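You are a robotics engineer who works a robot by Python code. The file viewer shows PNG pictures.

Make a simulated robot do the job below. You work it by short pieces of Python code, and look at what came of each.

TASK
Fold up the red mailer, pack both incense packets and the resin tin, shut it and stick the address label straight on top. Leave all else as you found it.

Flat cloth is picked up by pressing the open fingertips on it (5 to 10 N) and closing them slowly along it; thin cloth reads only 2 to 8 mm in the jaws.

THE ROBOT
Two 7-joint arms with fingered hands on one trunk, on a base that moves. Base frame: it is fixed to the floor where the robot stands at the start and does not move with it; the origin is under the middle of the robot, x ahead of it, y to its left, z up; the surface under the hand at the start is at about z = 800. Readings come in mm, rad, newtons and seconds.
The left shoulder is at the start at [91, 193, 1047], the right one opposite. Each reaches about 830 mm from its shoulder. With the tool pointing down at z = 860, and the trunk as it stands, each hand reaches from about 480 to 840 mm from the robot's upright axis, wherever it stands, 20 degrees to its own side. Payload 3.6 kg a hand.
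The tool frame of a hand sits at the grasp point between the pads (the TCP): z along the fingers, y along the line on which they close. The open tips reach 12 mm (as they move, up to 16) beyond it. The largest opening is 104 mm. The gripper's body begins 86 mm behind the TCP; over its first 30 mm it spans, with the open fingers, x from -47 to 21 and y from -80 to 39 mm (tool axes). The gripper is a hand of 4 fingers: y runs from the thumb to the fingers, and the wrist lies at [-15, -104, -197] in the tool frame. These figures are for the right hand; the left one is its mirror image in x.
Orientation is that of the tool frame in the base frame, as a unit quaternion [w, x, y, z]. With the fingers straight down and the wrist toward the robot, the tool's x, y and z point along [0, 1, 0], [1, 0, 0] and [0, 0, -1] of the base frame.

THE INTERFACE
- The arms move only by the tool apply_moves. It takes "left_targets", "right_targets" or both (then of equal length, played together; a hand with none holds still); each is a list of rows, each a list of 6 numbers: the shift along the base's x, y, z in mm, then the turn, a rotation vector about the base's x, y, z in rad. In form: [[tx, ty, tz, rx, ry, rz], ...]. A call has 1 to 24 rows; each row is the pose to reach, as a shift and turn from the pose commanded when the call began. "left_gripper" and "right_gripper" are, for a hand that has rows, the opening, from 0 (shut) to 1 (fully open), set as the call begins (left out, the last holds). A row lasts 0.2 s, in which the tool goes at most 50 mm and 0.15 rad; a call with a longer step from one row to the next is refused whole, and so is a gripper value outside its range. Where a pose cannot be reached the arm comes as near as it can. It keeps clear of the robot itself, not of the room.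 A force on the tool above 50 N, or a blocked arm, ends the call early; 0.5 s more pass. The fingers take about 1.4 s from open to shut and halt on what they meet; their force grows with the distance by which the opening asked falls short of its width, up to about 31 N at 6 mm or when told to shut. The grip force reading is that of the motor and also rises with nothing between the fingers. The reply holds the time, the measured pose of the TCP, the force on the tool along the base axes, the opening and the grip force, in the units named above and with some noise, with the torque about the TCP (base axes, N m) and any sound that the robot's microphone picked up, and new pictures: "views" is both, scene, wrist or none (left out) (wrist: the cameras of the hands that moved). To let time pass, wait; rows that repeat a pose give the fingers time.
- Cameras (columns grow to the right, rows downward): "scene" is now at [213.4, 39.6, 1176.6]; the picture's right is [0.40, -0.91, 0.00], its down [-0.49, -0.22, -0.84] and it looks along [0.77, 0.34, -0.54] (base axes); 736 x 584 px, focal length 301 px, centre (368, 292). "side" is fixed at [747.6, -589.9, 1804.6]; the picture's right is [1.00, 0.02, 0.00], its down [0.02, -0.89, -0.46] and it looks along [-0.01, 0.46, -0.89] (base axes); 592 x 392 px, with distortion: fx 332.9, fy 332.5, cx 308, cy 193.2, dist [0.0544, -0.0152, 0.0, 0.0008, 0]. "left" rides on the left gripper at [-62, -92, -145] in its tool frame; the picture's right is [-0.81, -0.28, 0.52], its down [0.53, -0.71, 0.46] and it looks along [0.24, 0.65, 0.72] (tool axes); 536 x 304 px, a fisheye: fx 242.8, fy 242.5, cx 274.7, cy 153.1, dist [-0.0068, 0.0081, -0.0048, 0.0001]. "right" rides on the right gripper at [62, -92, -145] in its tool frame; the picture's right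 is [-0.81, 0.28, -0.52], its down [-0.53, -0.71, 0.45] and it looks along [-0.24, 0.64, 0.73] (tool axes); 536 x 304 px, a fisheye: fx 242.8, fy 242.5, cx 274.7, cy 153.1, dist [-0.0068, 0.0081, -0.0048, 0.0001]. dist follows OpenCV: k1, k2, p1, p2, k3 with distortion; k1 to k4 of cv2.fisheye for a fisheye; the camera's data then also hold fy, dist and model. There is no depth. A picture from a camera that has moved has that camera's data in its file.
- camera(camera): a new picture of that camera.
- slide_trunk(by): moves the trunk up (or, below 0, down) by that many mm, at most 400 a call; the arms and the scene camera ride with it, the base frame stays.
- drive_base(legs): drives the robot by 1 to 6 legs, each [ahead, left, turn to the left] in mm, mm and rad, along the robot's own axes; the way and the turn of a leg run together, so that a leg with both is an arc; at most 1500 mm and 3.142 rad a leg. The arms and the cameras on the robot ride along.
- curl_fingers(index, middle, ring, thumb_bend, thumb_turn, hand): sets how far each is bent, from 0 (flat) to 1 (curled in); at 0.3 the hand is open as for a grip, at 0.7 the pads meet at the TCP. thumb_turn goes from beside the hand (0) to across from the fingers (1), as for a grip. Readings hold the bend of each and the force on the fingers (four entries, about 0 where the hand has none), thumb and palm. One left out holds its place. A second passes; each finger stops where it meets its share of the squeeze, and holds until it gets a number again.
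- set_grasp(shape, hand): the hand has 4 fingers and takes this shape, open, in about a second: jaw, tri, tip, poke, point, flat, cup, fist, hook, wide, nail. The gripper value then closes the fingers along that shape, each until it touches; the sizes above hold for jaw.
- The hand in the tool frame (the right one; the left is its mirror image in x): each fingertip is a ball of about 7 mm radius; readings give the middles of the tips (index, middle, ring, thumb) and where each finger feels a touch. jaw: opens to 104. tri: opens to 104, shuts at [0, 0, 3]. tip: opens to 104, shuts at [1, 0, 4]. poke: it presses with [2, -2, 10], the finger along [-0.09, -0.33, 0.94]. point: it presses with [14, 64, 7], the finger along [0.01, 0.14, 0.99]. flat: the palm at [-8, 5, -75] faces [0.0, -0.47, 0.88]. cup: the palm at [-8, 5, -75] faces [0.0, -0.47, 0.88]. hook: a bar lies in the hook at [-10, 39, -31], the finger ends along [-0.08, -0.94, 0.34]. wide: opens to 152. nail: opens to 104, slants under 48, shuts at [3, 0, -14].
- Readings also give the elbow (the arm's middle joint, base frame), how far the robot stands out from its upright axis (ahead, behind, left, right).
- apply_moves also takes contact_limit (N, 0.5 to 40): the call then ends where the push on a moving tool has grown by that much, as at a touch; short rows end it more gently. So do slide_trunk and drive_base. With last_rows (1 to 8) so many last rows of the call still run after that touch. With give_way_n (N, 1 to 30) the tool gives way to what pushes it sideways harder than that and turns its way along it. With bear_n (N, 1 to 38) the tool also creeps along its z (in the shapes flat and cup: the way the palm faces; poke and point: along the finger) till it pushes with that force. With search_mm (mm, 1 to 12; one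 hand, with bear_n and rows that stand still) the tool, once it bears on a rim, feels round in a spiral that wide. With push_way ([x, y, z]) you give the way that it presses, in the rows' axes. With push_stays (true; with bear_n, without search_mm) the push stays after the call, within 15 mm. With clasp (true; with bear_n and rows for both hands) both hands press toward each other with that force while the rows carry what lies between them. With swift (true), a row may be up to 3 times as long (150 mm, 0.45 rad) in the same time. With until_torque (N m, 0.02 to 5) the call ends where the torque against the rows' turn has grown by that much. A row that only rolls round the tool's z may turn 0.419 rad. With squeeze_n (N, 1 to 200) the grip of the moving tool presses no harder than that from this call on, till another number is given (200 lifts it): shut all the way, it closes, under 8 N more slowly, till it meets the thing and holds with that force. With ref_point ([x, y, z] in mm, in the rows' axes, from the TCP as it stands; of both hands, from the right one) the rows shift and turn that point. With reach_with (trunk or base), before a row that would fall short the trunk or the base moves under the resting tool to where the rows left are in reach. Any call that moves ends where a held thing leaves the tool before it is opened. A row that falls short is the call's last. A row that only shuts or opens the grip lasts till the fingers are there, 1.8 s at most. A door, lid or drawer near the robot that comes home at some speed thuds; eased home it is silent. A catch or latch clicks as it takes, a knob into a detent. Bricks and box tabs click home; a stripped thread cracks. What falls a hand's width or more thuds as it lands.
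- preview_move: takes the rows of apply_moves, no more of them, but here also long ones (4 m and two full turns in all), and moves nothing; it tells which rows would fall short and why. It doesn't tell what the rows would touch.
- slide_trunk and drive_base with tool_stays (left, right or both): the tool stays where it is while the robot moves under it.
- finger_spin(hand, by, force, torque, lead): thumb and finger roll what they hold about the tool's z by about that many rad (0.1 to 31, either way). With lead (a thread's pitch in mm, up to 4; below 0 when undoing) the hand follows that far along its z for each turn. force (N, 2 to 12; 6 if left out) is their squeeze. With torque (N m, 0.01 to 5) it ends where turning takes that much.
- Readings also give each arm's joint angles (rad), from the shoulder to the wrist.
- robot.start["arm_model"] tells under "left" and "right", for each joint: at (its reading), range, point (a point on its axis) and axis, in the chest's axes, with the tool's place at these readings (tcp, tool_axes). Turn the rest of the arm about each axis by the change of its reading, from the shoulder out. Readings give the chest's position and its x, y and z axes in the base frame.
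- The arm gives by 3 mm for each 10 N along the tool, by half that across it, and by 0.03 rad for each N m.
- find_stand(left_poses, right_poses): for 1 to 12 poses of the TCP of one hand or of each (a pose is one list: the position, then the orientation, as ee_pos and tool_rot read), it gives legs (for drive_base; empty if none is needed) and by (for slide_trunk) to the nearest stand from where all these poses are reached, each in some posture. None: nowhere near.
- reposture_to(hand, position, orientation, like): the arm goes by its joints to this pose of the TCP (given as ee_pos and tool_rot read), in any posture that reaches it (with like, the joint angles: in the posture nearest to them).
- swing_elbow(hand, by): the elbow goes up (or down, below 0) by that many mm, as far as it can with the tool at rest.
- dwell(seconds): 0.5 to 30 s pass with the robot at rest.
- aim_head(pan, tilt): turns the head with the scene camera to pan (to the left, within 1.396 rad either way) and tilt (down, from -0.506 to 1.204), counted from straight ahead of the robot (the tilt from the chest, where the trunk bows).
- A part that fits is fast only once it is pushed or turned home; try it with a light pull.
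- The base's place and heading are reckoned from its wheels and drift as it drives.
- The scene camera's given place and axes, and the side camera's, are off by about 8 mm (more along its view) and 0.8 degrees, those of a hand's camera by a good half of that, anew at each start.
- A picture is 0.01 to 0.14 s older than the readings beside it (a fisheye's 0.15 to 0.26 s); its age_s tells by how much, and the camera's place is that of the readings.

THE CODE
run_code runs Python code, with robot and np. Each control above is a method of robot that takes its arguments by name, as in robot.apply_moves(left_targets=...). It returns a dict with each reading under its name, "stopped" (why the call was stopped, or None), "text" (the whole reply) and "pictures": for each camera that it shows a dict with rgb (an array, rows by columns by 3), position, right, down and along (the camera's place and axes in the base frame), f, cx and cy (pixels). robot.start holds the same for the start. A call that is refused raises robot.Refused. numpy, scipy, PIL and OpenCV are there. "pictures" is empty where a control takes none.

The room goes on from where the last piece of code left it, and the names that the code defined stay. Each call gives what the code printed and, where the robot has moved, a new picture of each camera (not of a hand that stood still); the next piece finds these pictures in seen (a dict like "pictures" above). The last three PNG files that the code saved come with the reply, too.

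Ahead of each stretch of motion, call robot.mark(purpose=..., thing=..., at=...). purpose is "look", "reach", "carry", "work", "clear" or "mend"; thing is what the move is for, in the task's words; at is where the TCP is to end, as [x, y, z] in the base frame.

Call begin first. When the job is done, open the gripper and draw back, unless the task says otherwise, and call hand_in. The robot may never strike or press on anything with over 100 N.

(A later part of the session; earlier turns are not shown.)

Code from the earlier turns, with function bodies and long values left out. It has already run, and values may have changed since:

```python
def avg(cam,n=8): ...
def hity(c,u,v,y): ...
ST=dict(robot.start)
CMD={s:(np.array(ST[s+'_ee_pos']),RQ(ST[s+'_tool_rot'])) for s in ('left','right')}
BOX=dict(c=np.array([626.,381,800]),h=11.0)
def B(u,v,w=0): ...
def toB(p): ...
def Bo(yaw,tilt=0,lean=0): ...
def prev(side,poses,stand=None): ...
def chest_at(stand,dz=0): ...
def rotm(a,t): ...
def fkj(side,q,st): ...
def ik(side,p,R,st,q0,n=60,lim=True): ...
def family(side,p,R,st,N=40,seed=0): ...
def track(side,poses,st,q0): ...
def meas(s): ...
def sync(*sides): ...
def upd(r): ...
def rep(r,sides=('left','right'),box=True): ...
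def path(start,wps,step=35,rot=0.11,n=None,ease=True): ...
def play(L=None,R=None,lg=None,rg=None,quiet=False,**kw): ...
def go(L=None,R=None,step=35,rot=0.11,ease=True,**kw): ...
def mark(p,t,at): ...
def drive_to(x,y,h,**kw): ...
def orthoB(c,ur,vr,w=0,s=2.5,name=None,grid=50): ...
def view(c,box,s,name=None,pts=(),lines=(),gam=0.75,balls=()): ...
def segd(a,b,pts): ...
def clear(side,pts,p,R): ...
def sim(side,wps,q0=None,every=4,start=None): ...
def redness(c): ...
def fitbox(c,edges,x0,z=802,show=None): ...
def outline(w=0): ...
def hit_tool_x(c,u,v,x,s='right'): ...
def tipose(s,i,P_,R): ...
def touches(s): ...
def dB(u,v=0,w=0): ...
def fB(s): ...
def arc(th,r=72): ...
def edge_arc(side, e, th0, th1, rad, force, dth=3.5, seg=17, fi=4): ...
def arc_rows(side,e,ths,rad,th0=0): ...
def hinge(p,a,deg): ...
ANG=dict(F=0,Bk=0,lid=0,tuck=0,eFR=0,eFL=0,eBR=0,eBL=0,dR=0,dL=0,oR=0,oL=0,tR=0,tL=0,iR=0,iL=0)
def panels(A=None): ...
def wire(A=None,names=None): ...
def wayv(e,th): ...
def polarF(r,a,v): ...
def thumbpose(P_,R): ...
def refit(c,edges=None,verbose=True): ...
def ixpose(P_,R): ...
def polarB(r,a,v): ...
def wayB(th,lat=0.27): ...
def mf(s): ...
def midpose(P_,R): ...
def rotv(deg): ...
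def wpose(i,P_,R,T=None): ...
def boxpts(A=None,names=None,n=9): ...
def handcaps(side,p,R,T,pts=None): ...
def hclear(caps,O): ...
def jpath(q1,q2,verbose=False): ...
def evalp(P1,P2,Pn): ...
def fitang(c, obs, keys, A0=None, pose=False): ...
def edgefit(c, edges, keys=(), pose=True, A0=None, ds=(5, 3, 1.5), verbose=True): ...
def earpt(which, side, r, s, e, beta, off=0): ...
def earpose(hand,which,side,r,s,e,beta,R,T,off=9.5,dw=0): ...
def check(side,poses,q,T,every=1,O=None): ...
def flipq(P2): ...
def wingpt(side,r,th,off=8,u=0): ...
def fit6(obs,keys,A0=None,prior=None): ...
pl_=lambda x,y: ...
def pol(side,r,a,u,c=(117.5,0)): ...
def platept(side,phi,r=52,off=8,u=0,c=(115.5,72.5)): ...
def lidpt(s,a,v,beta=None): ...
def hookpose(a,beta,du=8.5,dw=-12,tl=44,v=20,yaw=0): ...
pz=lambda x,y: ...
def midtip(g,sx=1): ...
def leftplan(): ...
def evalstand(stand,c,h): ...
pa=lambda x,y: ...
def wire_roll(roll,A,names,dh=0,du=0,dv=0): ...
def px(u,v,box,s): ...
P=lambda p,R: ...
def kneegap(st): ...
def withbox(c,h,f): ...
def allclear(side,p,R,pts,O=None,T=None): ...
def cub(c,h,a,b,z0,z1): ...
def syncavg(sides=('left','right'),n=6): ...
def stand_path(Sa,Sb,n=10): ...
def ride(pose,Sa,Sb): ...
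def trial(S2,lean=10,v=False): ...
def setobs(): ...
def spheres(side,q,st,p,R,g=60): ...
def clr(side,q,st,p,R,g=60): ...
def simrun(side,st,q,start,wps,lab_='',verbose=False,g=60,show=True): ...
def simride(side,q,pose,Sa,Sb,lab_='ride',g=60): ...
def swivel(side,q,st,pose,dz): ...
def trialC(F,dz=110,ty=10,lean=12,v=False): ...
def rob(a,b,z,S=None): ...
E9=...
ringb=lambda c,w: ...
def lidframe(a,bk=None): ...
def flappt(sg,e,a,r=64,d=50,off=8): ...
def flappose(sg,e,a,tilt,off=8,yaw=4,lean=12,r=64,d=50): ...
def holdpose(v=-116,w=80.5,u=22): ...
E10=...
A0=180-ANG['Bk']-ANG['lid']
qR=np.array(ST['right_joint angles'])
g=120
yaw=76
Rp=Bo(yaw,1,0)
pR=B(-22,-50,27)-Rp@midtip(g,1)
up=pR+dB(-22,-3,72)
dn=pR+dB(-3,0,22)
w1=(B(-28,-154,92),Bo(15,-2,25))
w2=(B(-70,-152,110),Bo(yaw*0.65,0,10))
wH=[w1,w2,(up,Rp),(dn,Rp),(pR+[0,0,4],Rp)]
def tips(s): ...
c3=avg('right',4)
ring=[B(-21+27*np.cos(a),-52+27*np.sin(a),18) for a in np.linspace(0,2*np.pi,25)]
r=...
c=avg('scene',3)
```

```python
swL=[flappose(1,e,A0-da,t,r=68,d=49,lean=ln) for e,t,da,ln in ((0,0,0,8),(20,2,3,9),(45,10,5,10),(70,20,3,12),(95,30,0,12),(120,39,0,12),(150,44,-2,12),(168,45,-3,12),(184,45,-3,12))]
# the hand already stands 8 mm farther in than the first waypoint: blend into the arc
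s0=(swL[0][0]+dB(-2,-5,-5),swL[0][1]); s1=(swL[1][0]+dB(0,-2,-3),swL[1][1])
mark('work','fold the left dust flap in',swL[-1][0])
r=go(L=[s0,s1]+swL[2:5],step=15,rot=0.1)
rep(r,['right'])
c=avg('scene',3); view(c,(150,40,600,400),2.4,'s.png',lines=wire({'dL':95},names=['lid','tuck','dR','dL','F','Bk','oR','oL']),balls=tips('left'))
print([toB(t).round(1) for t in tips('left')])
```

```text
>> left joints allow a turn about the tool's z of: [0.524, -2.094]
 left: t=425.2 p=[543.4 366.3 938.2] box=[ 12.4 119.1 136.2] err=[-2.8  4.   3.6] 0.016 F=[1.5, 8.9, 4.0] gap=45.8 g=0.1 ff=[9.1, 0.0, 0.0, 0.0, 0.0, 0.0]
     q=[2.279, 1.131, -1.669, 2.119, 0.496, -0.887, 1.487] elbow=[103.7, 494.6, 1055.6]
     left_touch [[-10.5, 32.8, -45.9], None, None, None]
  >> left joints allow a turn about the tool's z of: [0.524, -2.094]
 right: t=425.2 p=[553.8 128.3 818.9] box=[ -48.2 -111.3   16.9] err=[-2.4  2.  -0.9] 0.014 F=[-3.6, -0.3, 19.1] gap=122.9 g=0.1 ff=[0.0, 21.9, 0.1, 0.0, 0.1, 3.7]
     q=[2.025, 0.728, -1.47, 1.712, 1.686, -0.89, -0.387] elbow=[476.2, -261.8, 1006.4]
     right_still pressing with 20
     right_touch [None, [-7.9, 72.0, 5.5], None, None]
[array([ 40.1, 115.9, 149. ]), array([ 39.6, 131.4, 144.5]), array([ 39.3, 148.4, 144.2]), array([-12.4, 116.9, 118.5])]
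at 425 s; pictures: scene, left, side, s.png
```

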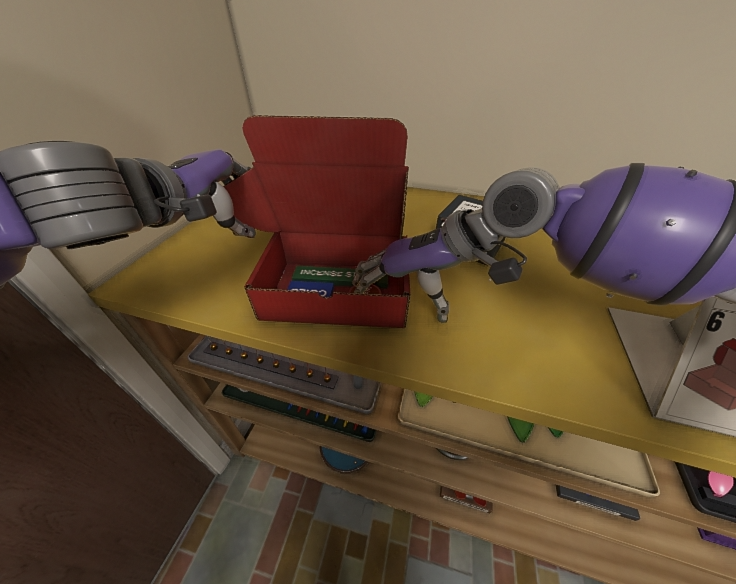

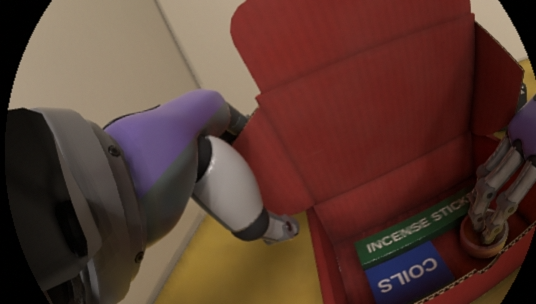

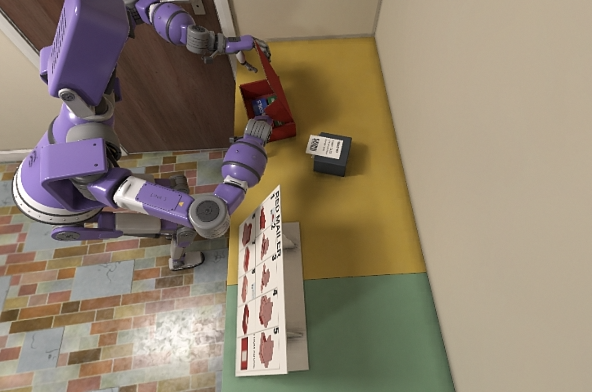

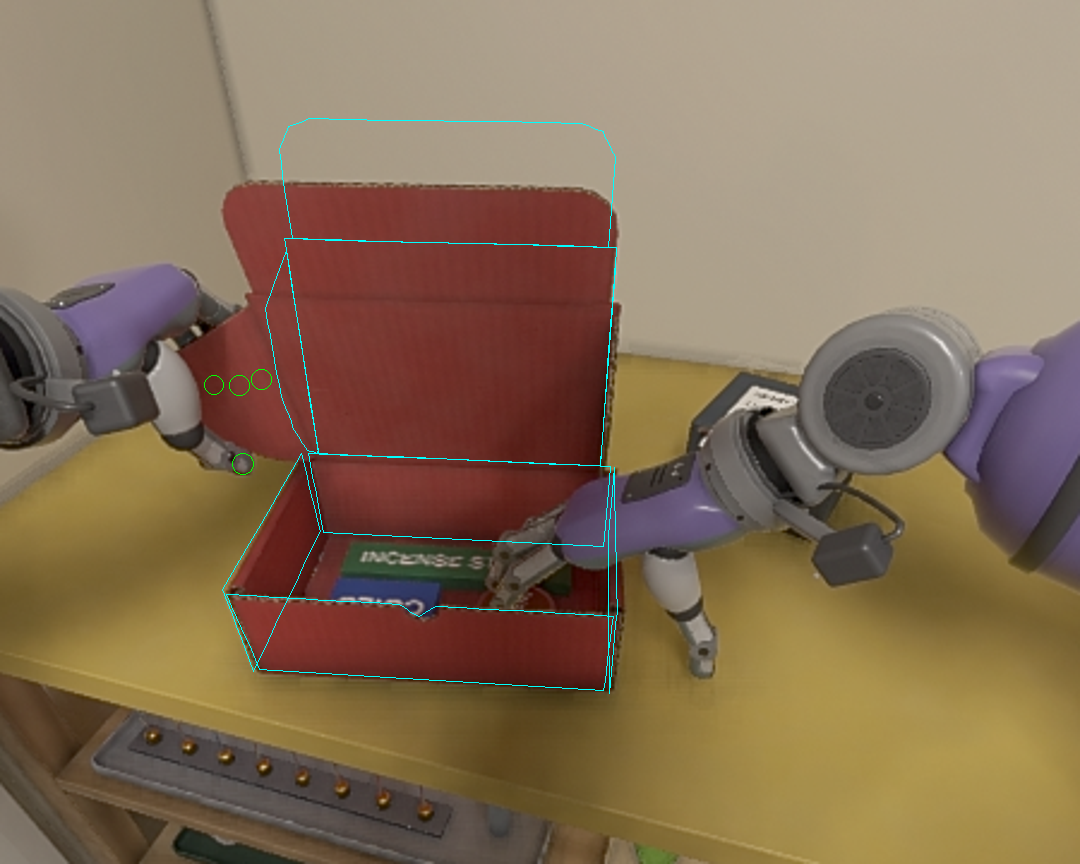

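```python
print(E9); print(E10)
cS=avg('scene',8); cL=avg('left',6); cD=avg('side',8)
ANG.update(lid=28,dL=15)
Et=[('tuck',3,4),('tuck',0,1),('tuck',6,7),('F',0,6),('F',5,6),('F',0,1)]
for l0 in (25,):
    ANG['lid']=l0; ANG['Bk']=88
    edgefit(cS,Et,keys=('lid',),pose=True,ds=(8,5,3,1.5))
nm=['lid','tuck','dR','dL','F','Bk','oR','oL']
view(cS,(170,80,450,340),3.6,'s.png',lines=wire(names=nm),balls=tips('left'))
view(cL,(100,0,536,304),2.4,'l.png',lines=wire(names=nm),balls=tips('left'))
view(cD,(190,10,330,150),7,'sd.png')
```

```text
[('base', 0, 1, 0.15, 0.9), ('dL', 5, 6), ('dL', 4, 5), ('dR', 3, 4, 0.5, 0.95), ('dR', 4, 5), ('dR', 5, 6), ('tuck', 0, 1), ('tuck', 3, 4, 0.1, 0.9), ('tuck', 6, 7), ('oL', 0, 1), ('oR', 0, 1)]
[('base', 0, 1, 0.05, 0.9), ('dL', 5, 6, 0.4, 0.9), ('dL', 2, 3), ('tuck', 0, 1), ('tuck', 3, 4, 0.1, 0.9), ('tuck', 6, 7), ('oL', 0, 1), ('oR', 0, 1), ('lid', 0, 1, 0.2, 0.9)]
box [565.45 246.47 802.  ] 18.45 {'lid': 22.0} [0.64 0.7  0.72 0.72 0.66 0.62]
at 425 s; pictures: s.png, l.png, sd.png
```

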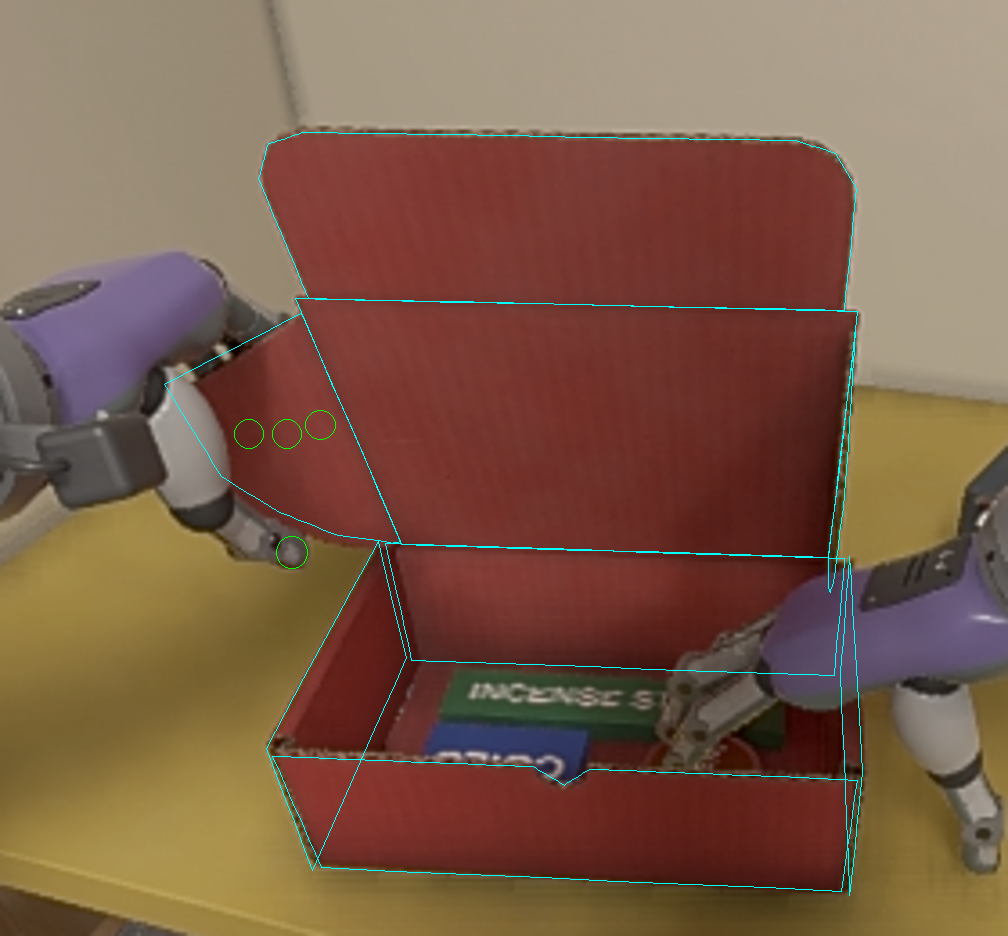

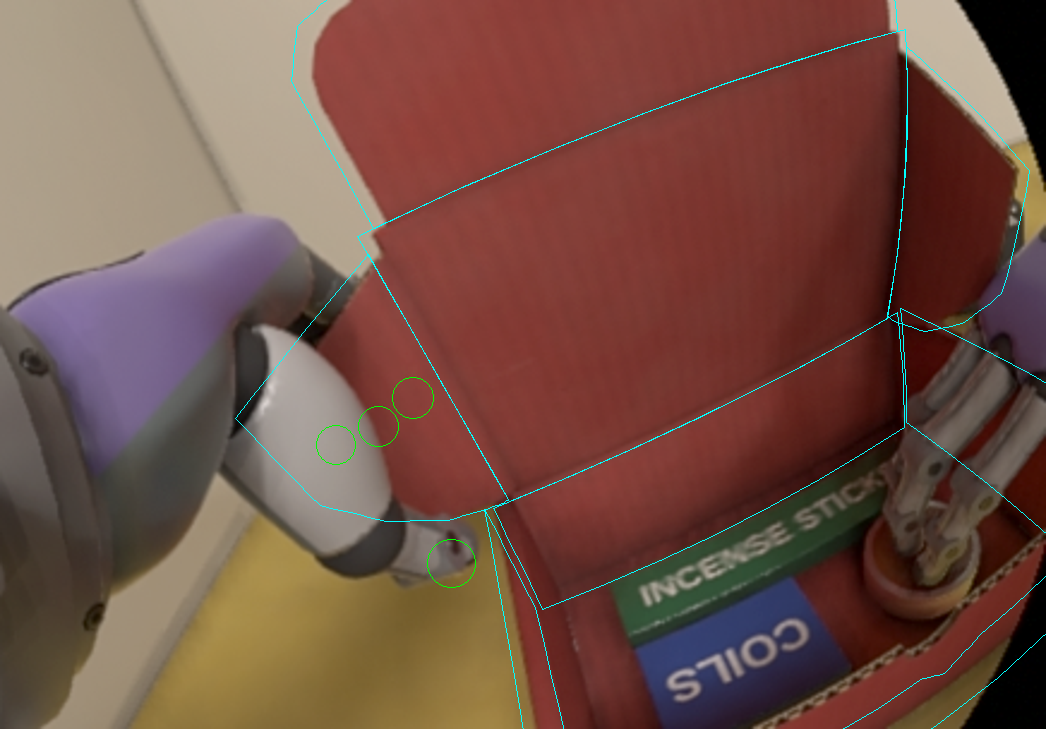

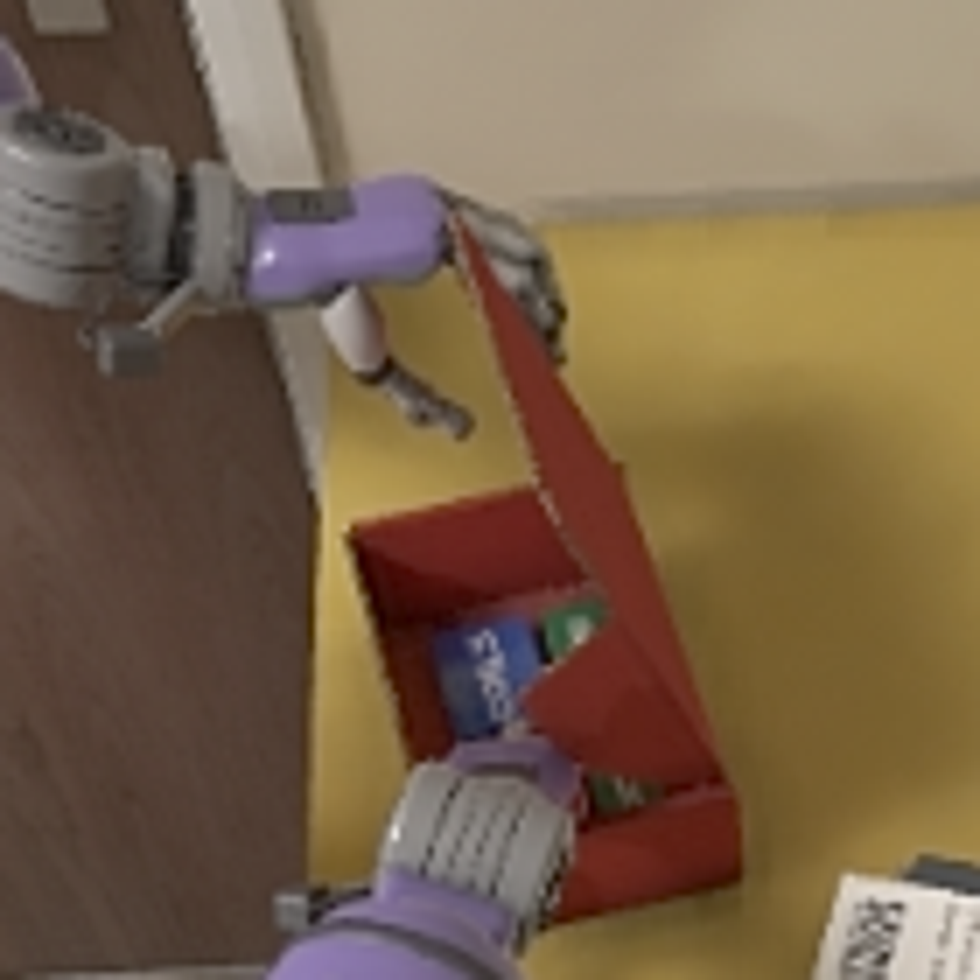

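```python
a_now=180-ANG['Bk']-ANG['lid']; print(a_now)
def inlid(pt,a):
    H,l,n=lidframe(a); q=toB(pt)-H; return np.array([q@l,q[1],q@n]).round(1)
p,R=meas('left'); print('touch',inlid(p+R@np.array(ST['left_touch'][0]),a_now),[inlid(t,a_now) for t in tips('left')])
edgefit(cS,[('dL',5,6,0.1,0.7),('dL',2,3),('dL',1,2)],keys=('dL',),pose=False)
setobs()
qL=np.array(ST['left_joint angles']); qR=np.array(ST['right_joint angles'])
spec=((8,74,14,8,66,52),(25,70,15,9,66,52),(45,70,18,10,66,50),(65,71,24,12,66,47),(90,77,34,12,67,42),(120,85,42,12,68,45),(150,92,46,12,68,48),(168,98,46,12,68,49),(184,101,45,12,68,49))
swL=[flappose(1,e,a,t,r=r_,d=d_,lean=ln) for e,a,t,ln,r_,d_ in spec]
SR,HR,_=spheres('right',qR,ST,*meas('right'),120); AR=np.vstack([SR,HR])
q=qL.copy()
for (p,R),s in zip(swL,spec):
    q,pts,ok=ik('left',p,R,ST,q); S,H,_=spheres('left',q,ST,p,R,45); AL=np.vstack([S,H])
    d=(np.linalg.norm(AL[:,None,:3]-AR[None,:,:3],axis=2)-AL[:,None,3]-AR[None,:,3]).min()
    cc=clr('left',q,ST,p,R,45)[0]
    print(s[0],ok,toB(p).round(0),'idx',toB(p+R@[-6,30,4]).round(0),'thumb',toB(p+R@[0,-30,3]).round(0),round(d),cc['hd'],cc['wall'],cc['lim'])
```

```text
69.99716977324519
touch [134.1 120.6  10.5] [array([ 84.6, 116.8,   4.1]), array([ 80.4, 132.3,   5.8]), array([ 80.1, 149.3,   5.9]), array([ 73.8, 119. ,  63.9])]
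box [565.45 246.47 802.  ] 18.45 {'dL': 25.7} [0.3  0.68 0.27]
8 True [ 30. 163. 130.] idx [ 60. 159. 135.] thumb [  1. 161. 120.] 184 61 71 53
25 True [ 11. 161. 123.] idx [ 41. 157. 128.] thumb [-17. 159. 112.] 177 64 65 54
45 True [ -3. 152. 116.] idx [ 27. 147. 123.] thumb [-30. 149. 104.] 165 65 62 44
65 True [-10. 138. 111.] idx [ 19. 133. 121.] thumb [-36. 135.  96.] 150 67 60 35
90 True [ -5. 119. 112.] idx [ 21. 114. 127.] thumb [-28. 117.  93.] 131 69 62 28
120 True [  4.  95. 117.] idx [ 29.  90. 135.] thumb [-16.  93.  95.] 110 63 69 27
150 True [ 26.  74. 120.] idx [ 49.  68. 140.] thumb [ 7. 72. 97.] 93 59 79 34
168 True [ 46.  65. 121.] idx [ 69.  60. 141.] thumb [27. 63. 97.] 84 63 87 42
184 True [ 62.  62. 119.] idx [ 86.  57. 139.] thumb [43. 60. 96.] 83 67 92 49
at 425 s; pictures: none, as the robot has not moved
```

```python
spec=((20,73,14,8,66,50),(45,71,18,10,66,49),(65,72,24,12,66,46),(90,77,34,12,67,42),(120,85,42,12,68,45),(150,92,46,12,68,48),(168,98,46,12,68,49),(184,101,45,12,68,49))
swL=[flappose(1,e,a,t,r=r_,d=d_,lean=ln) for e,a,t,ln,r_,d_ in spec]
swL=[(p+dB(0,-2,0),R) for p,R in swL]
mark('mend','left dust flap: fingertip out to its far end',swL[0][0])
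r=go(L=swL[:1],step=15,rot=0.1,ease=False)
mark('work','fold the left dust flap in',swL[-1][0])
r=go(L=swL[1:4],step=13,rot=0.1,ease=False)
rep(r,['right'])
cS=avg('scene',6); cL=avg('left',4)
edgefit(cS,Et,keys=('lid',),pose=True,ds=(8,5,3,1.5))
view(cS,(170,80,450,340),3.6,'s.png',lines=wire({'dL':90},names=nm),balls=tips('left'))
view(cL,(100,0,536,304),2.4,'l.png',lines=wire({'dL':90},names=nm),balls=tips('left'))
```

```text
>> left joints allow a turn about the tool's z of: [3.316, -2.443]
 left: t=426.3 p=[532.4 402.4 931.5] box=[ 18.  158.4 129.5] err=[-0.8  0.   2.5] 0.007 F=[1.8, -0.4, -0.2] gap=44.3 g=0.0 ff=[1.8, 0.0, 0.0, 0.0, 0.0, 0.1]
     q=[2.438, 1.091, -1.73, 1.934, 1.004, -0.969, 1.126] elbow=[111.3, 489.0, 1086.5]
     left_touch [[-7.8, 21.6, 3.0], None, None, None]
  >> left joints allow a turn about the tool's z of: [0.873, -1.745]
 left: t=427.8 p=[520.5 355.3 914.7] box=[ -8.2 117.5 112.7] err=[-3.  -0.3  0.5] 0.004 F=[-0.2, 2.1, 0.5] gap=44.0 g=0.0 ff=[2.0, 0.0, 0.0, 0.0, 0.1, 0.0]
     q=[2.185, 1.185, -1.684, 2.248, 0.253, -0.941, 1.63] elbow=[88.2, 499.9, 1042.8]
     left_touch [[-11.9, 25.8, 5.4], None, None, None]
  >> left joints allow a turn about the tool's z of: [0.873, -1.745]
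 right: t=427.8 p=[554.3 129.9 821.5] box=[ -47.5 -107.    19.5] err=[-1.9  3.6  1.7] 0.013 F=[0.0, 3.5, 20.7] gap=120.8 g=0.1 ff=[0.1, 20.3, 0.0, 0.0, 0.0, 0.0]
     q=[2.028, 0.723, -1.468, 1.707, 1.689, -0.895, -0.387] elbow=[476.1, -260.9, 1009.5]
     right_still pressing with 20
     right_touch [None, [-8.9, 70.1, 6.8], None, None]
box [565.21 246.13 802.  ] 18.46 {'lid': 11.7} [0.69 0.71 0.73 0.74 0.64 0.62]
at 428 s; pictures: scene, left, side, s.png, l.png
```

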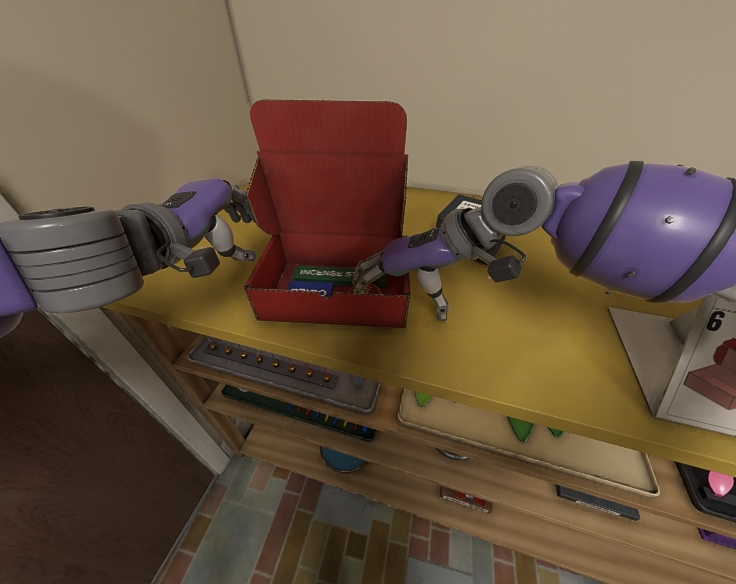

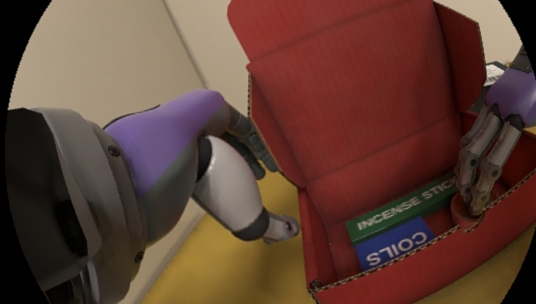

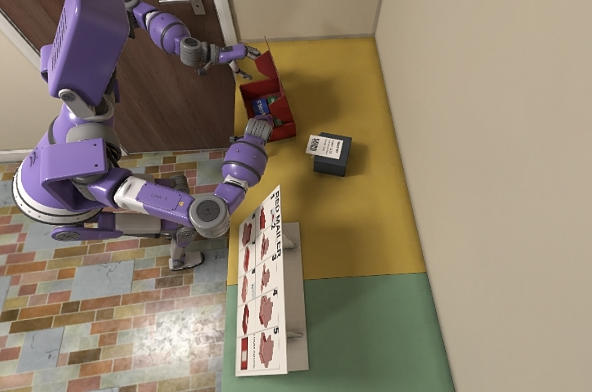

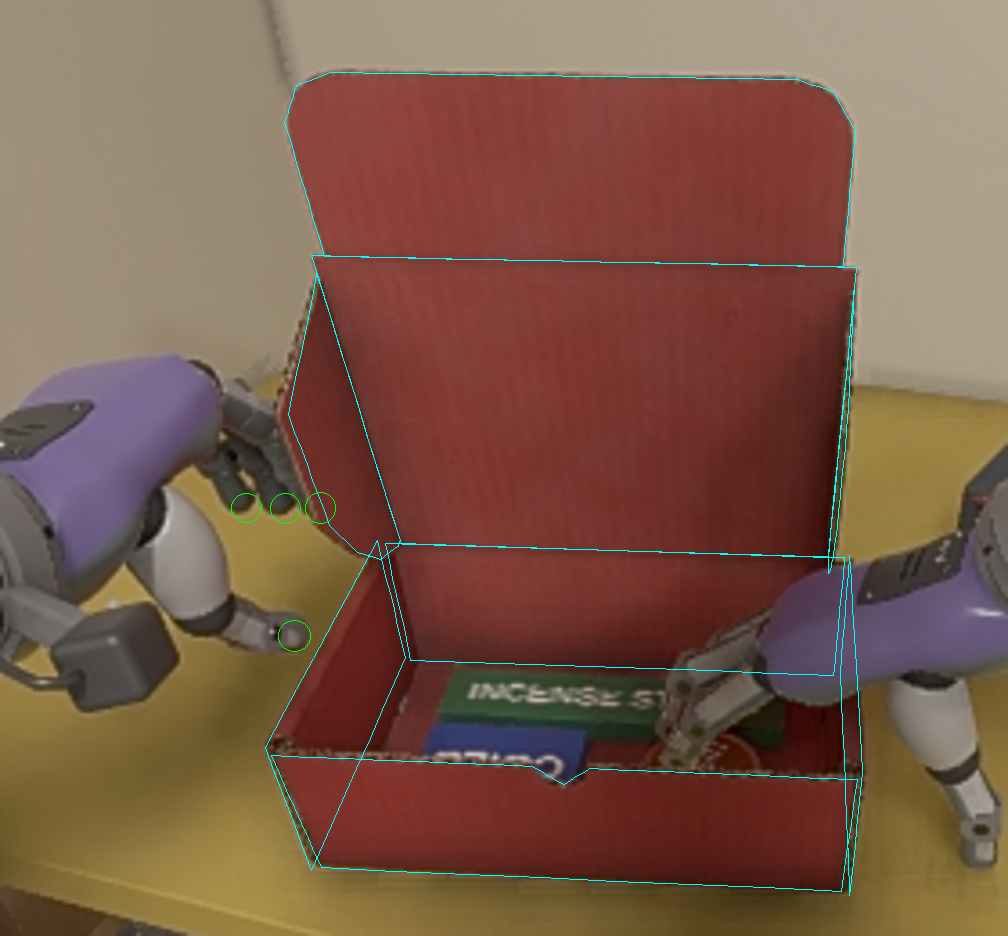

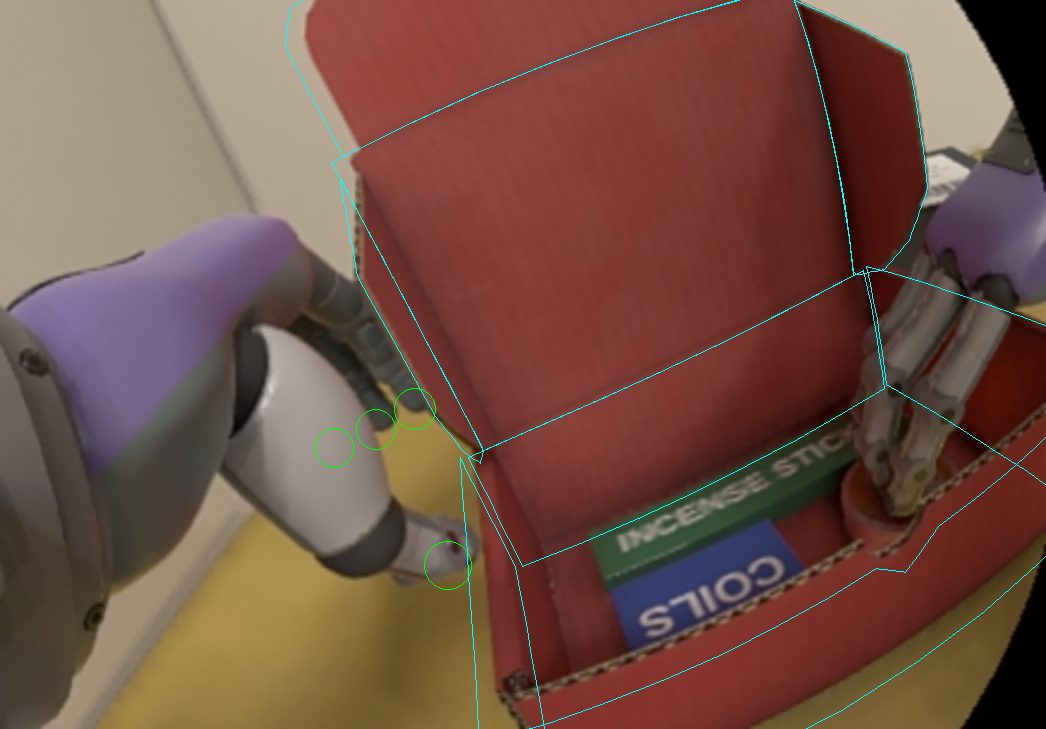

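```python
r=go(L=swL[4:],step=13,rot=0.1,ease=False)
rep(r,['right'])
cS=avg('scene',6); cL=avg('left',4)
ANG['lid']=-3
edgefit(cS,[e for e in Et if e!=('tuck',6,7)],keys=('lid',),pose=True,ds=(8,5,3,1.5))
view(cS,(170,80,450,340),3.6,'s.png',lines=wire({'dL':177},names=nm),balls=tips('left'))
view(cL,(100,0,536,304),2.4,'l.png',lines=wire({'dL':177},names=nm),balls=tips('left'))
a_now=180-ANG['Bk']-ANG['lid']; print(a_now,[inlid(t,a_now) for t in tips('left')])
```

```text
>> left joints allow a turn about the tool's z of: [5.76, -1.92]
 left: t=429.9 p=[603.1 323.5 923.1] box=[ 60.4  61.4 121.1] err=[-2.7  0.7  1.9] 0.007 F=[-3.4, 0.5, 0.7] gap=45.6 g=0.1 ff=[3.0, 0.0, 0.1, 0.1, 0.0, 0.0]
     q=[2.11, 0.909, -1.689, 2.035, -0.066, -1.005, 1.81] elbow=[165.8, 477.3, 1022.1]
     left_touch [[-9.7, 30.8, 11.5], None, None, None]
  >> left joints allow a turn about the tool's z of: [5.76, -1.92]
 right: t=429.9 p=[554.1 129.6 821.4] box=[ -47.4 -107.    19.4] err=[-2.1  3.3  1.6] 0.010 F=[0.3, 2.7, 20.3] gap=120.9 g=0.0 ff=[0.1, 20.1, 0.0, 0.0, 0.0, 0.0]
     q=[2.028, 0.723, -1.468, 1.705, 1.689, -0.895, -0.387] elbow=[475.8, -260.8, 1009.3]
     right_still pressing with 20
     right_touch [None, [-8.1, 70.1, 7.1], None, None]
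box [564.95 246.22 802.  ] 19.13 {'lid': -3.3} [0.73 0.74 0.62 0.69 0.65]
95.33619231697573 [array([70.2, 55.2, -0.6]), array([66. , 72. , -2.1]), array([66. , 88.9, -2.1]), array([23.1, 59.2, 37.8])]
at 430 s; pictures: scene, left, side, s.png, l.png
```

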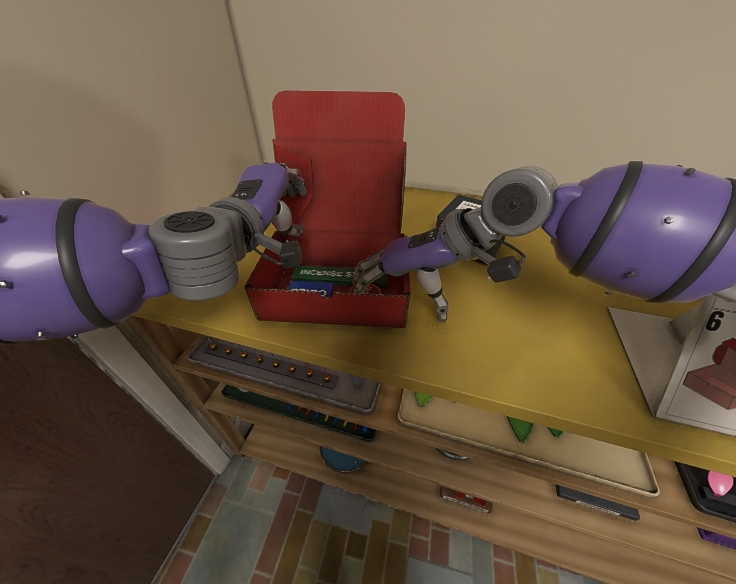

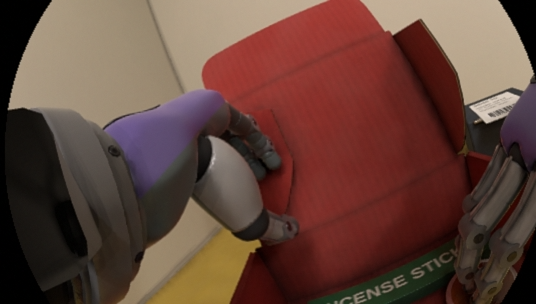

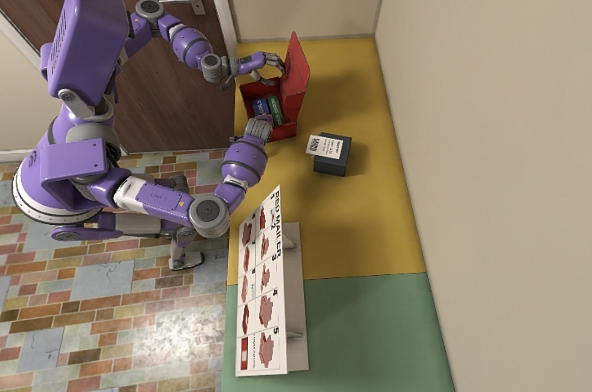

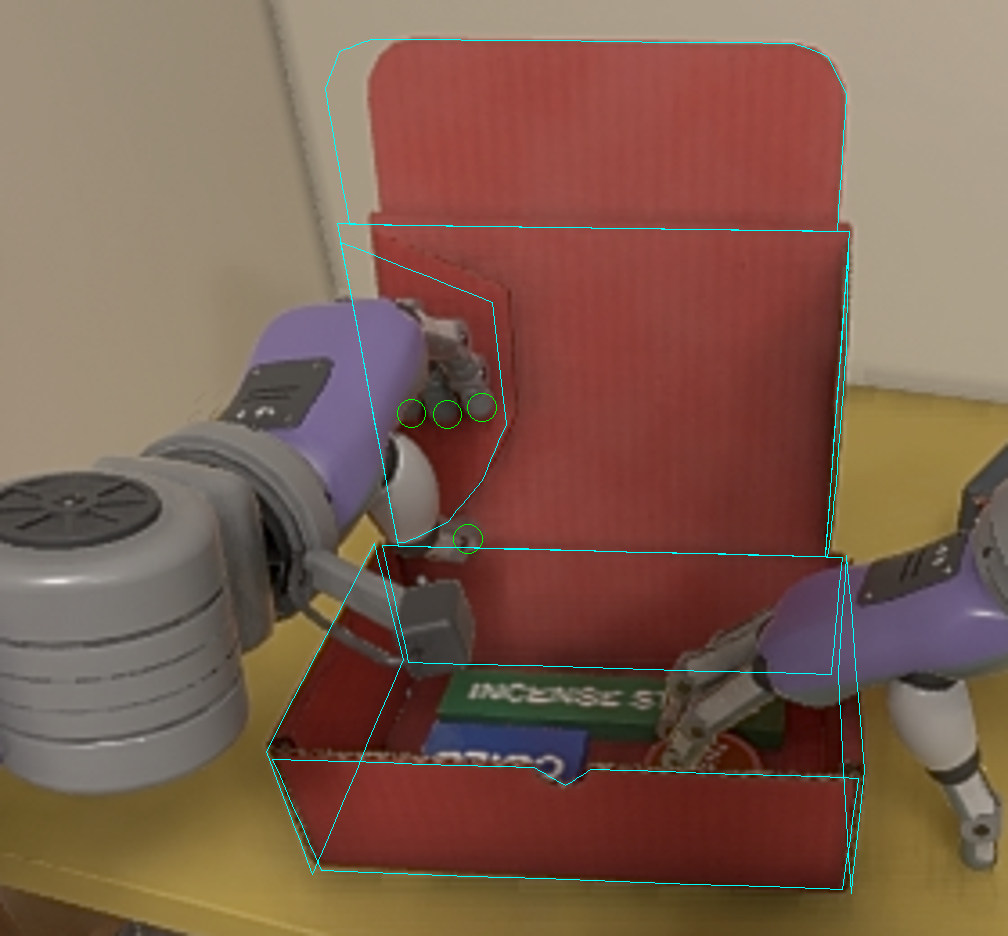

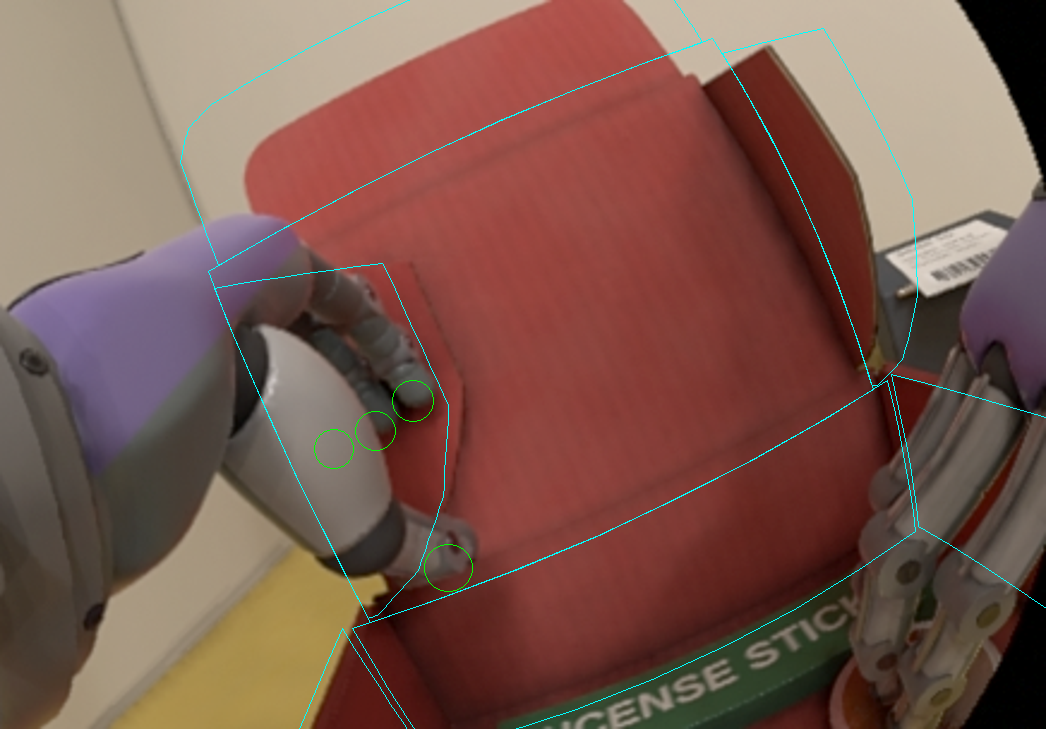

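```python
BOX['c']=np.array([565.2,246.15,802.]); BOX['h']=18.46
ANG.update(Bk=88,lid=0,dL=92); setobs()
def tuckpt(a,t,r,off=0,v=0):
    H,l,n=lidframe(a); t=np.radians(t); d=np.cos(t)*l+np.sin(t)*n; m=np.sin(t)*l-np.cos(t)*n   # m: outer normal
    return H+146*l+r*d+off*m+[0,v,0]
def pinchpose(a,t,r,tilt,v=-10,yaw=0):
    R=Bo(yaw,tilt,0); return (B(*tuckpt(a,t,r,0,v))-R@np.array([0,0,3.5]),R)
back=[flappose(1,e,a,t,r=r_,d=d_,lean=ln) for e,a,t,ln,r_,d_ in ((168,100,45,12,68,49),(150,95,44,12,68,48),(120,90,38,12,68,46),(92,87,30,12,70,45))]
back=[(p+dB(0,-2,0),R) for p,R in back]
pre=pinchpose(92,0,92,22,v=0)
out=[(B(8,138,165),Bo(3,26,-9)),(B(35,135,260),Bo(2,22,-4)),(B(65,85,312),Bo(0,22,0)),(pre[0]+dB(0,15,8),pre[1])]
qL=np.array(ST['left_joint angles']); qR=np.array(ST['right_joint angles'])
SR,HR,_=spheres('right',qR,ST,*meas('right'),120); AR=np.vstack([SR,HR])
def simL(q,start,wps,g=45,step=30,every=1):
    for i,(p,R) in enumerate(path(start,wps,step=step)):
        q,pts,ok=ik('left',p,R,ST,q); S,H,_=spheres('left',q,ST,p,R,g); AL=np.vstack([S,H])
        d=(np.linalg.norm(AL[:,None,:3]-AR[None,:,:3],axis=2)-AL[:,None,3]-AR[None,:,3]).min()
        cc=clr('left',q,ST,p,R,g)[0]
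        if i%every==0 or not ok: print(ok,toB(p).round(0),q.round(1),'el',pts[3].round(0),'arm',round(d),{k:cc[k] for k in('hd','wall','armbox','handbox','tab','lim')})
    return q
q=simL(qL,CMD['left'],back+out)
print('roll')
roll=[pinchpose(95,t,47,tl) for t,tl in ((0,22),(20,35),(45,52),(70,68),(100,85))]
q=simL(q,out[-1],roll,g=4)
print('close')
cl=[pinchpose(a,100,47,tl) for a,tl in ((80,88),(65,90))]
q=simL(q,roll[-1],cl,g=4)
```

```text
True [ 46.  64. 122.] [ 2.1  0.9 -1.7  2.1 -0.1 -1.   1.8] el [ 158.  480. 1027.] arm 82 {'hd': 63, 'wall': 87, 'armbox': 56, 'handbox': -5, 'tab': 126, 'lim': 42}
True [ 29.  72. 122.] [ 2.1  1.  -1.7  2.2 -0.  -1.   1.8] el [ 143.  486. 1029.] arm 91 {'hd': 60, 'wall': 80, 'armbox': 65, 'handbox': -2, 'tab': 130, 'lim': 35}
True [ 12.  86. 123.] [ 2.2  1.1 -1.7  2.2  0.1 -1.   1.7] el [ 123.  492. 1039.] arm 103 {'hd': 61, 'wall': 72, 'armbox': 80, 'handbox': 2, 'tab': 143, 'lim': 30}
True [  3. 102. 123.] [ 2.2  1.1 -1.7  2.2  0.3 -1.   1.7] el [ 106.  496. 1048.] arm 116 {'hd': 65, 'wall': 67, 'armbox': 95, 'handbox': -5, 'tab': 157, 'lim': 29}
True [  1. 117. 127.] [ 2.3  1.1 -1.7  2.2  0.5 -0.9  1.5] el [  97.  497. 1059.] arm 131 {'hd': 67, 'wall': 64, 'armbox': 110, 'handbox': 0, 'tab': 172, 'lim': 33}
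True [  7. 134. 151.] [ 2.4  1.2 -1.7  2.1  0.7 -0.9  1.4] el [  92.  497. 1074.] arm 157 {'hd': 69, 'wall': 63, 'armbox': 119, 'handbox': 16, 'tab': 203, 'lim': 38}
True [ 10. 139. 182.] [ 2.5  1.1 -1.7  2.1  0.8 -1.   1.3] el [  96.  494. 1090.] arm 177 {'hd': 68, 'wall': 66, 'armbox': 130, 'handbox': 22, 'tab': 238, 'lim': 43}
True [ 18. 139. 214.] [ 2.6  1.1 -1.7  2.   1.  -1.   1.2] el [ 109.  489. 1107.] arm 197 {'hd': 68, 'wall': 71, 'armbox': 144, 'handbox': 30, 'tab': 274, 'lim': 40}
True [ 29. 137. 246.] [ 2.6  1.  -1.7  1.9  1.1 -1.1  1.1] el [ 125.  481. 1125.] arm 218 {'hd': 75, 'wall': 80, 'armbox': 158, 'handbox': 33, 'tab': 308, 'lim': 34}
True [ 40. 131. 272.] [ 2.7  0.9 -1.6  1.8  1.1 -1.1  1. ] el [ 142.  471. 1141.] arm 236 {'hd': 87, 'wall': 91, 'armbox': 158, 'handbox': 25, 'tab': 336, 'lim': 30}
True [ 52. 113. 295.] [ 2.7  0.8 -1.6  1.7  1.2 -1.2  1. ] el [ 163.  457. 1157.] arm 245 {'hd': 106, 'wall': 107, 'armbox': 158, 'handbox': 22, 'tab': 353, 'lim': 27}
True [ 62.  91. 310.] [ 2.7  0.7 -1.6  1.6  1.2 -1.2  1. ] el [ 184.  441. 1169.] arm 244 {'hd': 127, 'wall': 124, 'armbox': 156, 'handbox': 30, 'tab': 358, 'lim': 25}
True [ 70.  72. 315.] [ 2.7  0.7 -1.6  1.6  1.2 -1.2  1. ] el [ 199.  429. 1175.] arm 237 {'hd': 142, 'wall': 138, 'armbox': 152, 'handbox': 36, 'tab': 356, 'lim': 25}
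True [ 76.  53. 318.] [ 2.7  0.6 -1.6  1.5  1.2 -1.2  1. ] el [ 212.  417. 1180.] arm 228 {'hd': 155, 'wall': 150, 'armbox': 151, 'handbox': 34, 'tab': 354, 'lim': 25}
True [ 81.  34. 319.] [ 2.7  0.6 -1.6  1.5  1.2 -1.2  1. ] el [ 225.  405. 1184.] arm 216 {'hd': 168, 'wall': 163, 'armbox': 149, 'handbox': 31, 'tab': 352, 'lim': 25}
True [ 84.  15. 320.] [ 2.7  0.5 -1.6  1.5  1.2 -1.2  1. ] el [ 236.  393. 1187.] arm 204 {'hd': 181, 'wall': 177, 'armbox': 147, 'handbox': 29, 'tab': 350, 'lim': 26}
roll
True [ 90.   4. 297.] [ 2.7  0.5 -1.7  1.5  1.1 -1.2  1.1] el [ 244.  391. 1179.] arm 180 {'hd': 179, 'wall': 179, 'armbox': 126, 'handbox': 1, 'tab': 340, 'lim': 29}
True [ 93.  -4. 276.] [ 2.6  0.5 -1.7  1.5  1.1 -1.2  1.1] el [ 251.  389. 1172.] arm 159 {'hd': 177, 'wall': 181, 'armbox': 109, 'handbox': -7, 'tab': 331, 'lim': 32}
True [ 93. -10. 266.] [ 2.6  0.5 -1.7  1.5  1.  -1.2  1.2] el [ 254.  388. 1168.] arm 147 {'hd': 177, 'wall': 182, 'armbox': 102, 'handbox': -5, 'tab': 326, 'lim': 33}
True [ 88. -11. 266.] [ 2.6  0.5 -1.7  1.6  0.9 -1.2  1.3] el [ 246.  397. 1165.] arm 136 {'hd': 166, 'wall': 172, 'armbox': 107, 'handbox': -2, 'tab': 317, 'lim': 34}
True [ 78. -10. 265.] [ 2.6  0.6 -1.7  1.8  0.7 -1.2  1.4] el [ 238.  408. 1160.] arm 126 {'hd': 154, 'wall': 160, 'armbox': 117, 'handbox': -5, 'tab': 303, 'lim': 34}
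True [ 70. -10. 263.] [ 2.6  0.6 -1.8  1.9  0.6 -1.2  1.5] el [ 233.  416. 1152.] arm 115 {'hd': 142, 'wall': 152, 'armbox': 126, 'handbox': -1, 'tab': 284, 'lim': 36}
True [ 62. -10. 258.] [ 2.6  0.6 -1.8  2.   0.4 -1.3  1.7] el [ 231.  422. 1141.] arm 104 {'hd': 131, 'wall': 145, 'armbox': 135, 'handbox': 7, 'tab': 260, 'lim': 40}
True [ 55. -10. 253.] [ 2.5  0.6 -1.8  2.   0.2 -1.3  1.7] el [ 233.  426. 1127.] arm 91 {'hd': 123, 'wall': 141, 'armbox': 137, 'handbox': 14, 'tab': 235, 'lim': 44}
True [ 49. -10. 246.] [ 2.5  0.6 -1.9  2.1 -0.  -1.4  1.8] el [ 236.  428. 1113.] arm 79 {'hd': 117, 'wall': 139, 'armbox': 132, 'handbox': 20, 'tab': 205, 'lim': 43}
True [ 45. -10. 239.] [ 2.4  0.6 -1.9  2.1 -0.2 -1.5  1.9] el [ 241.  428. 1098.] arm 70 {'hd': 114, 'wall': 140, 'armbox': 115, 'handbox': 25, 'tab': 175, 'lim': 42}
True [ 43. -10. 232.] [ 2.4  0.6 -2.   2.1 -0.4 -1.5  1.9] el [ 246.  426. 1085.] arm 64 {'hd': 115, 'wall': 141, 'armbox': 94, 'handbox': 28, 'tab': 148, 'lim': 43}
True [ 41. -10. 225.] [ 2.3  0.6 -2.   2.1 -0.5 -1.6  2. ] el [ 252.  423. 1073.] arm 57 {'hd': 117, 'wall': 144, 'armbox': 74, 'handbox': 29, 'tab': 124, 'lim': 41}
True [ 40. -10. 219.] [ 2.3  0.6 -2.   2.  -0.6 -1.6  2. ] el [ 256.  419. 1062.] arm 44 {'hd': 121, 'wall': 148, 'armbox': 57, 'handbox': 31, 'tab': 102, 'lim': 37}
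True [ 40. -10. 213.] [ 2.3  0.5 -2.1  2.  -0.7 -1.7  2. ] el [ 261.  416. 1052.] arm 33 {'hd': 125, 'wall': 151, 'armbox': 40, 'handbox': 31, 'tab': 81, 'lim': 33}
close
True [ 16. -10. 204.] [ 2.2  0.5 -2.1  2.  -0.8 -1.8  2. ] el [ 261.  416. 1044.] arm 47 {'hd': 123, 'wall': 150, 'armbox': 40, 'handbox': 49, 'tab': 74, 'lim': 25}
True [ -6. -10. 192.] [ 2.2  0.5 -2.1  2.1 -0.8 -1.8  2. ] el [ 261.  415. 1034.] arm 40 {'hd': 124, 'wall': 151, 'armbox': 44, 'handbox': 46, 'tab': 69, 'lim': 17}
True [-26. -10. 176.] [ 2.2  0.5 -2.2  2.1 -0.9 -1.9  2. ] el [ 263.  413. 1022.] arm 37 {'hd': 127, 'wall': 153, 'armbox': 52, 'handbox': 27, 'tab': 66, 'lim': 9}
at 430 s; pictures: none, as the robot has not moved
```

```python
mark('clear','left dust flap',back[-1][0])
r=go(L=back,step=16,rot=0.1,ease=False,quiet=True); rep(r,['left'])
mark('reach','tuck of the lid',out[-1][0])
r=go(L=out,step=32,rot=0.11,lg=50/152)
rep(r,['right'])
cS=avg('scene',6); cL=avg('left',4)
edgefit(cS,[('tuck',3,4,0.5,0.95),('tuck',0,1),('tuck',6,7),('F',0,6),('F',5,6),('F',0,1)],keys=('lid',),pose=True,ds=(8,5,3,1.5))
view(cS,(170,40,450,340),3.4,'s.png',lines=wire(names=nm),balls=tips('left'))
view(cL,(100,0,536,304),2.4,'l.png',lines=wire(names=nm),balls=tips('left'))
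a_now=180-ANG['Bk']-ANG['lid']; print(a_now,[inlid(t,a_now) for t in tips('left')])
```

```text
>> left joints allow a turn about the tool's z of: [0.698, -1.92]
 left: t=431.6 p=[527.8 356.5 929.4] box=[ -0.5 116.5 127.4] err=[-1.8  0.8  1.6] 0.004 F=[-0.3, 0.5, 0.1] gap=45.6 g=0.1 ff=[0.0, 0.0, 0.0, 0.0, 0.1, 0.0]
     q=[2.307, 1.154, -1.719, 2.201, 0.445, -0.937, 1.552] elbow=[94.5, 494.7, 1055.4]
  >> left joints allow a turn about the tool's z of: [1.571, -1.571]
 left: t=435.1 p=[ 640.   287.8 1123.7] box=[ 84.1  15.8 321.7] err=[-0.6  0.7  1.6] 0.008 F=[-0.2, 0.5, -0.3] gap=49.2 g=0.0 ff=[0.1, 0.0, 0.0, 0.0, 0.0, 0.0]
     q=[2.655, 0.51, -1.553, 1.473, 1.101, -1.262, 1.016] elbow=[243.9, 394.2, 1177.6]
  >> left joints allow a turn about the tool's z of: [1.571, -1.571]
 right: t=435.1 p=[554.4 129.5 821.4] box=[ -47.2 -107.2   19.4] err=[-1.8  3.2  1.6] 0.010 F=[-0.9, 2.2, 19.1] gap=120.8 g=0.0 ff=[0.0, 20.2, 0.1, 0.0, 0.1, 0.0]
     q=[2.025, 0.723, -1.47, 1.705, 1.689, -0.894, -0.391] elbow=[478.3, -261.0, 1008.5]
     right_still pressing with 20
     right_touch [None, [-8.5, 70.1, 6.7], None, None]
box [565.46 245.73 802.  ] 18.5 {'lid': -8.5} [0.78 0.76 0.8  0.73 0.65 0.63]
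100.5211665811834 [array([261.2,   9.9,  10.4]), array([262.2,  27.4,  10. ]), array([263.9,  45. ,  12.3]), array([227.5,  16.8,  65.5])]
at 435 s; pictures: scene, left, side, s.png, l.png
```

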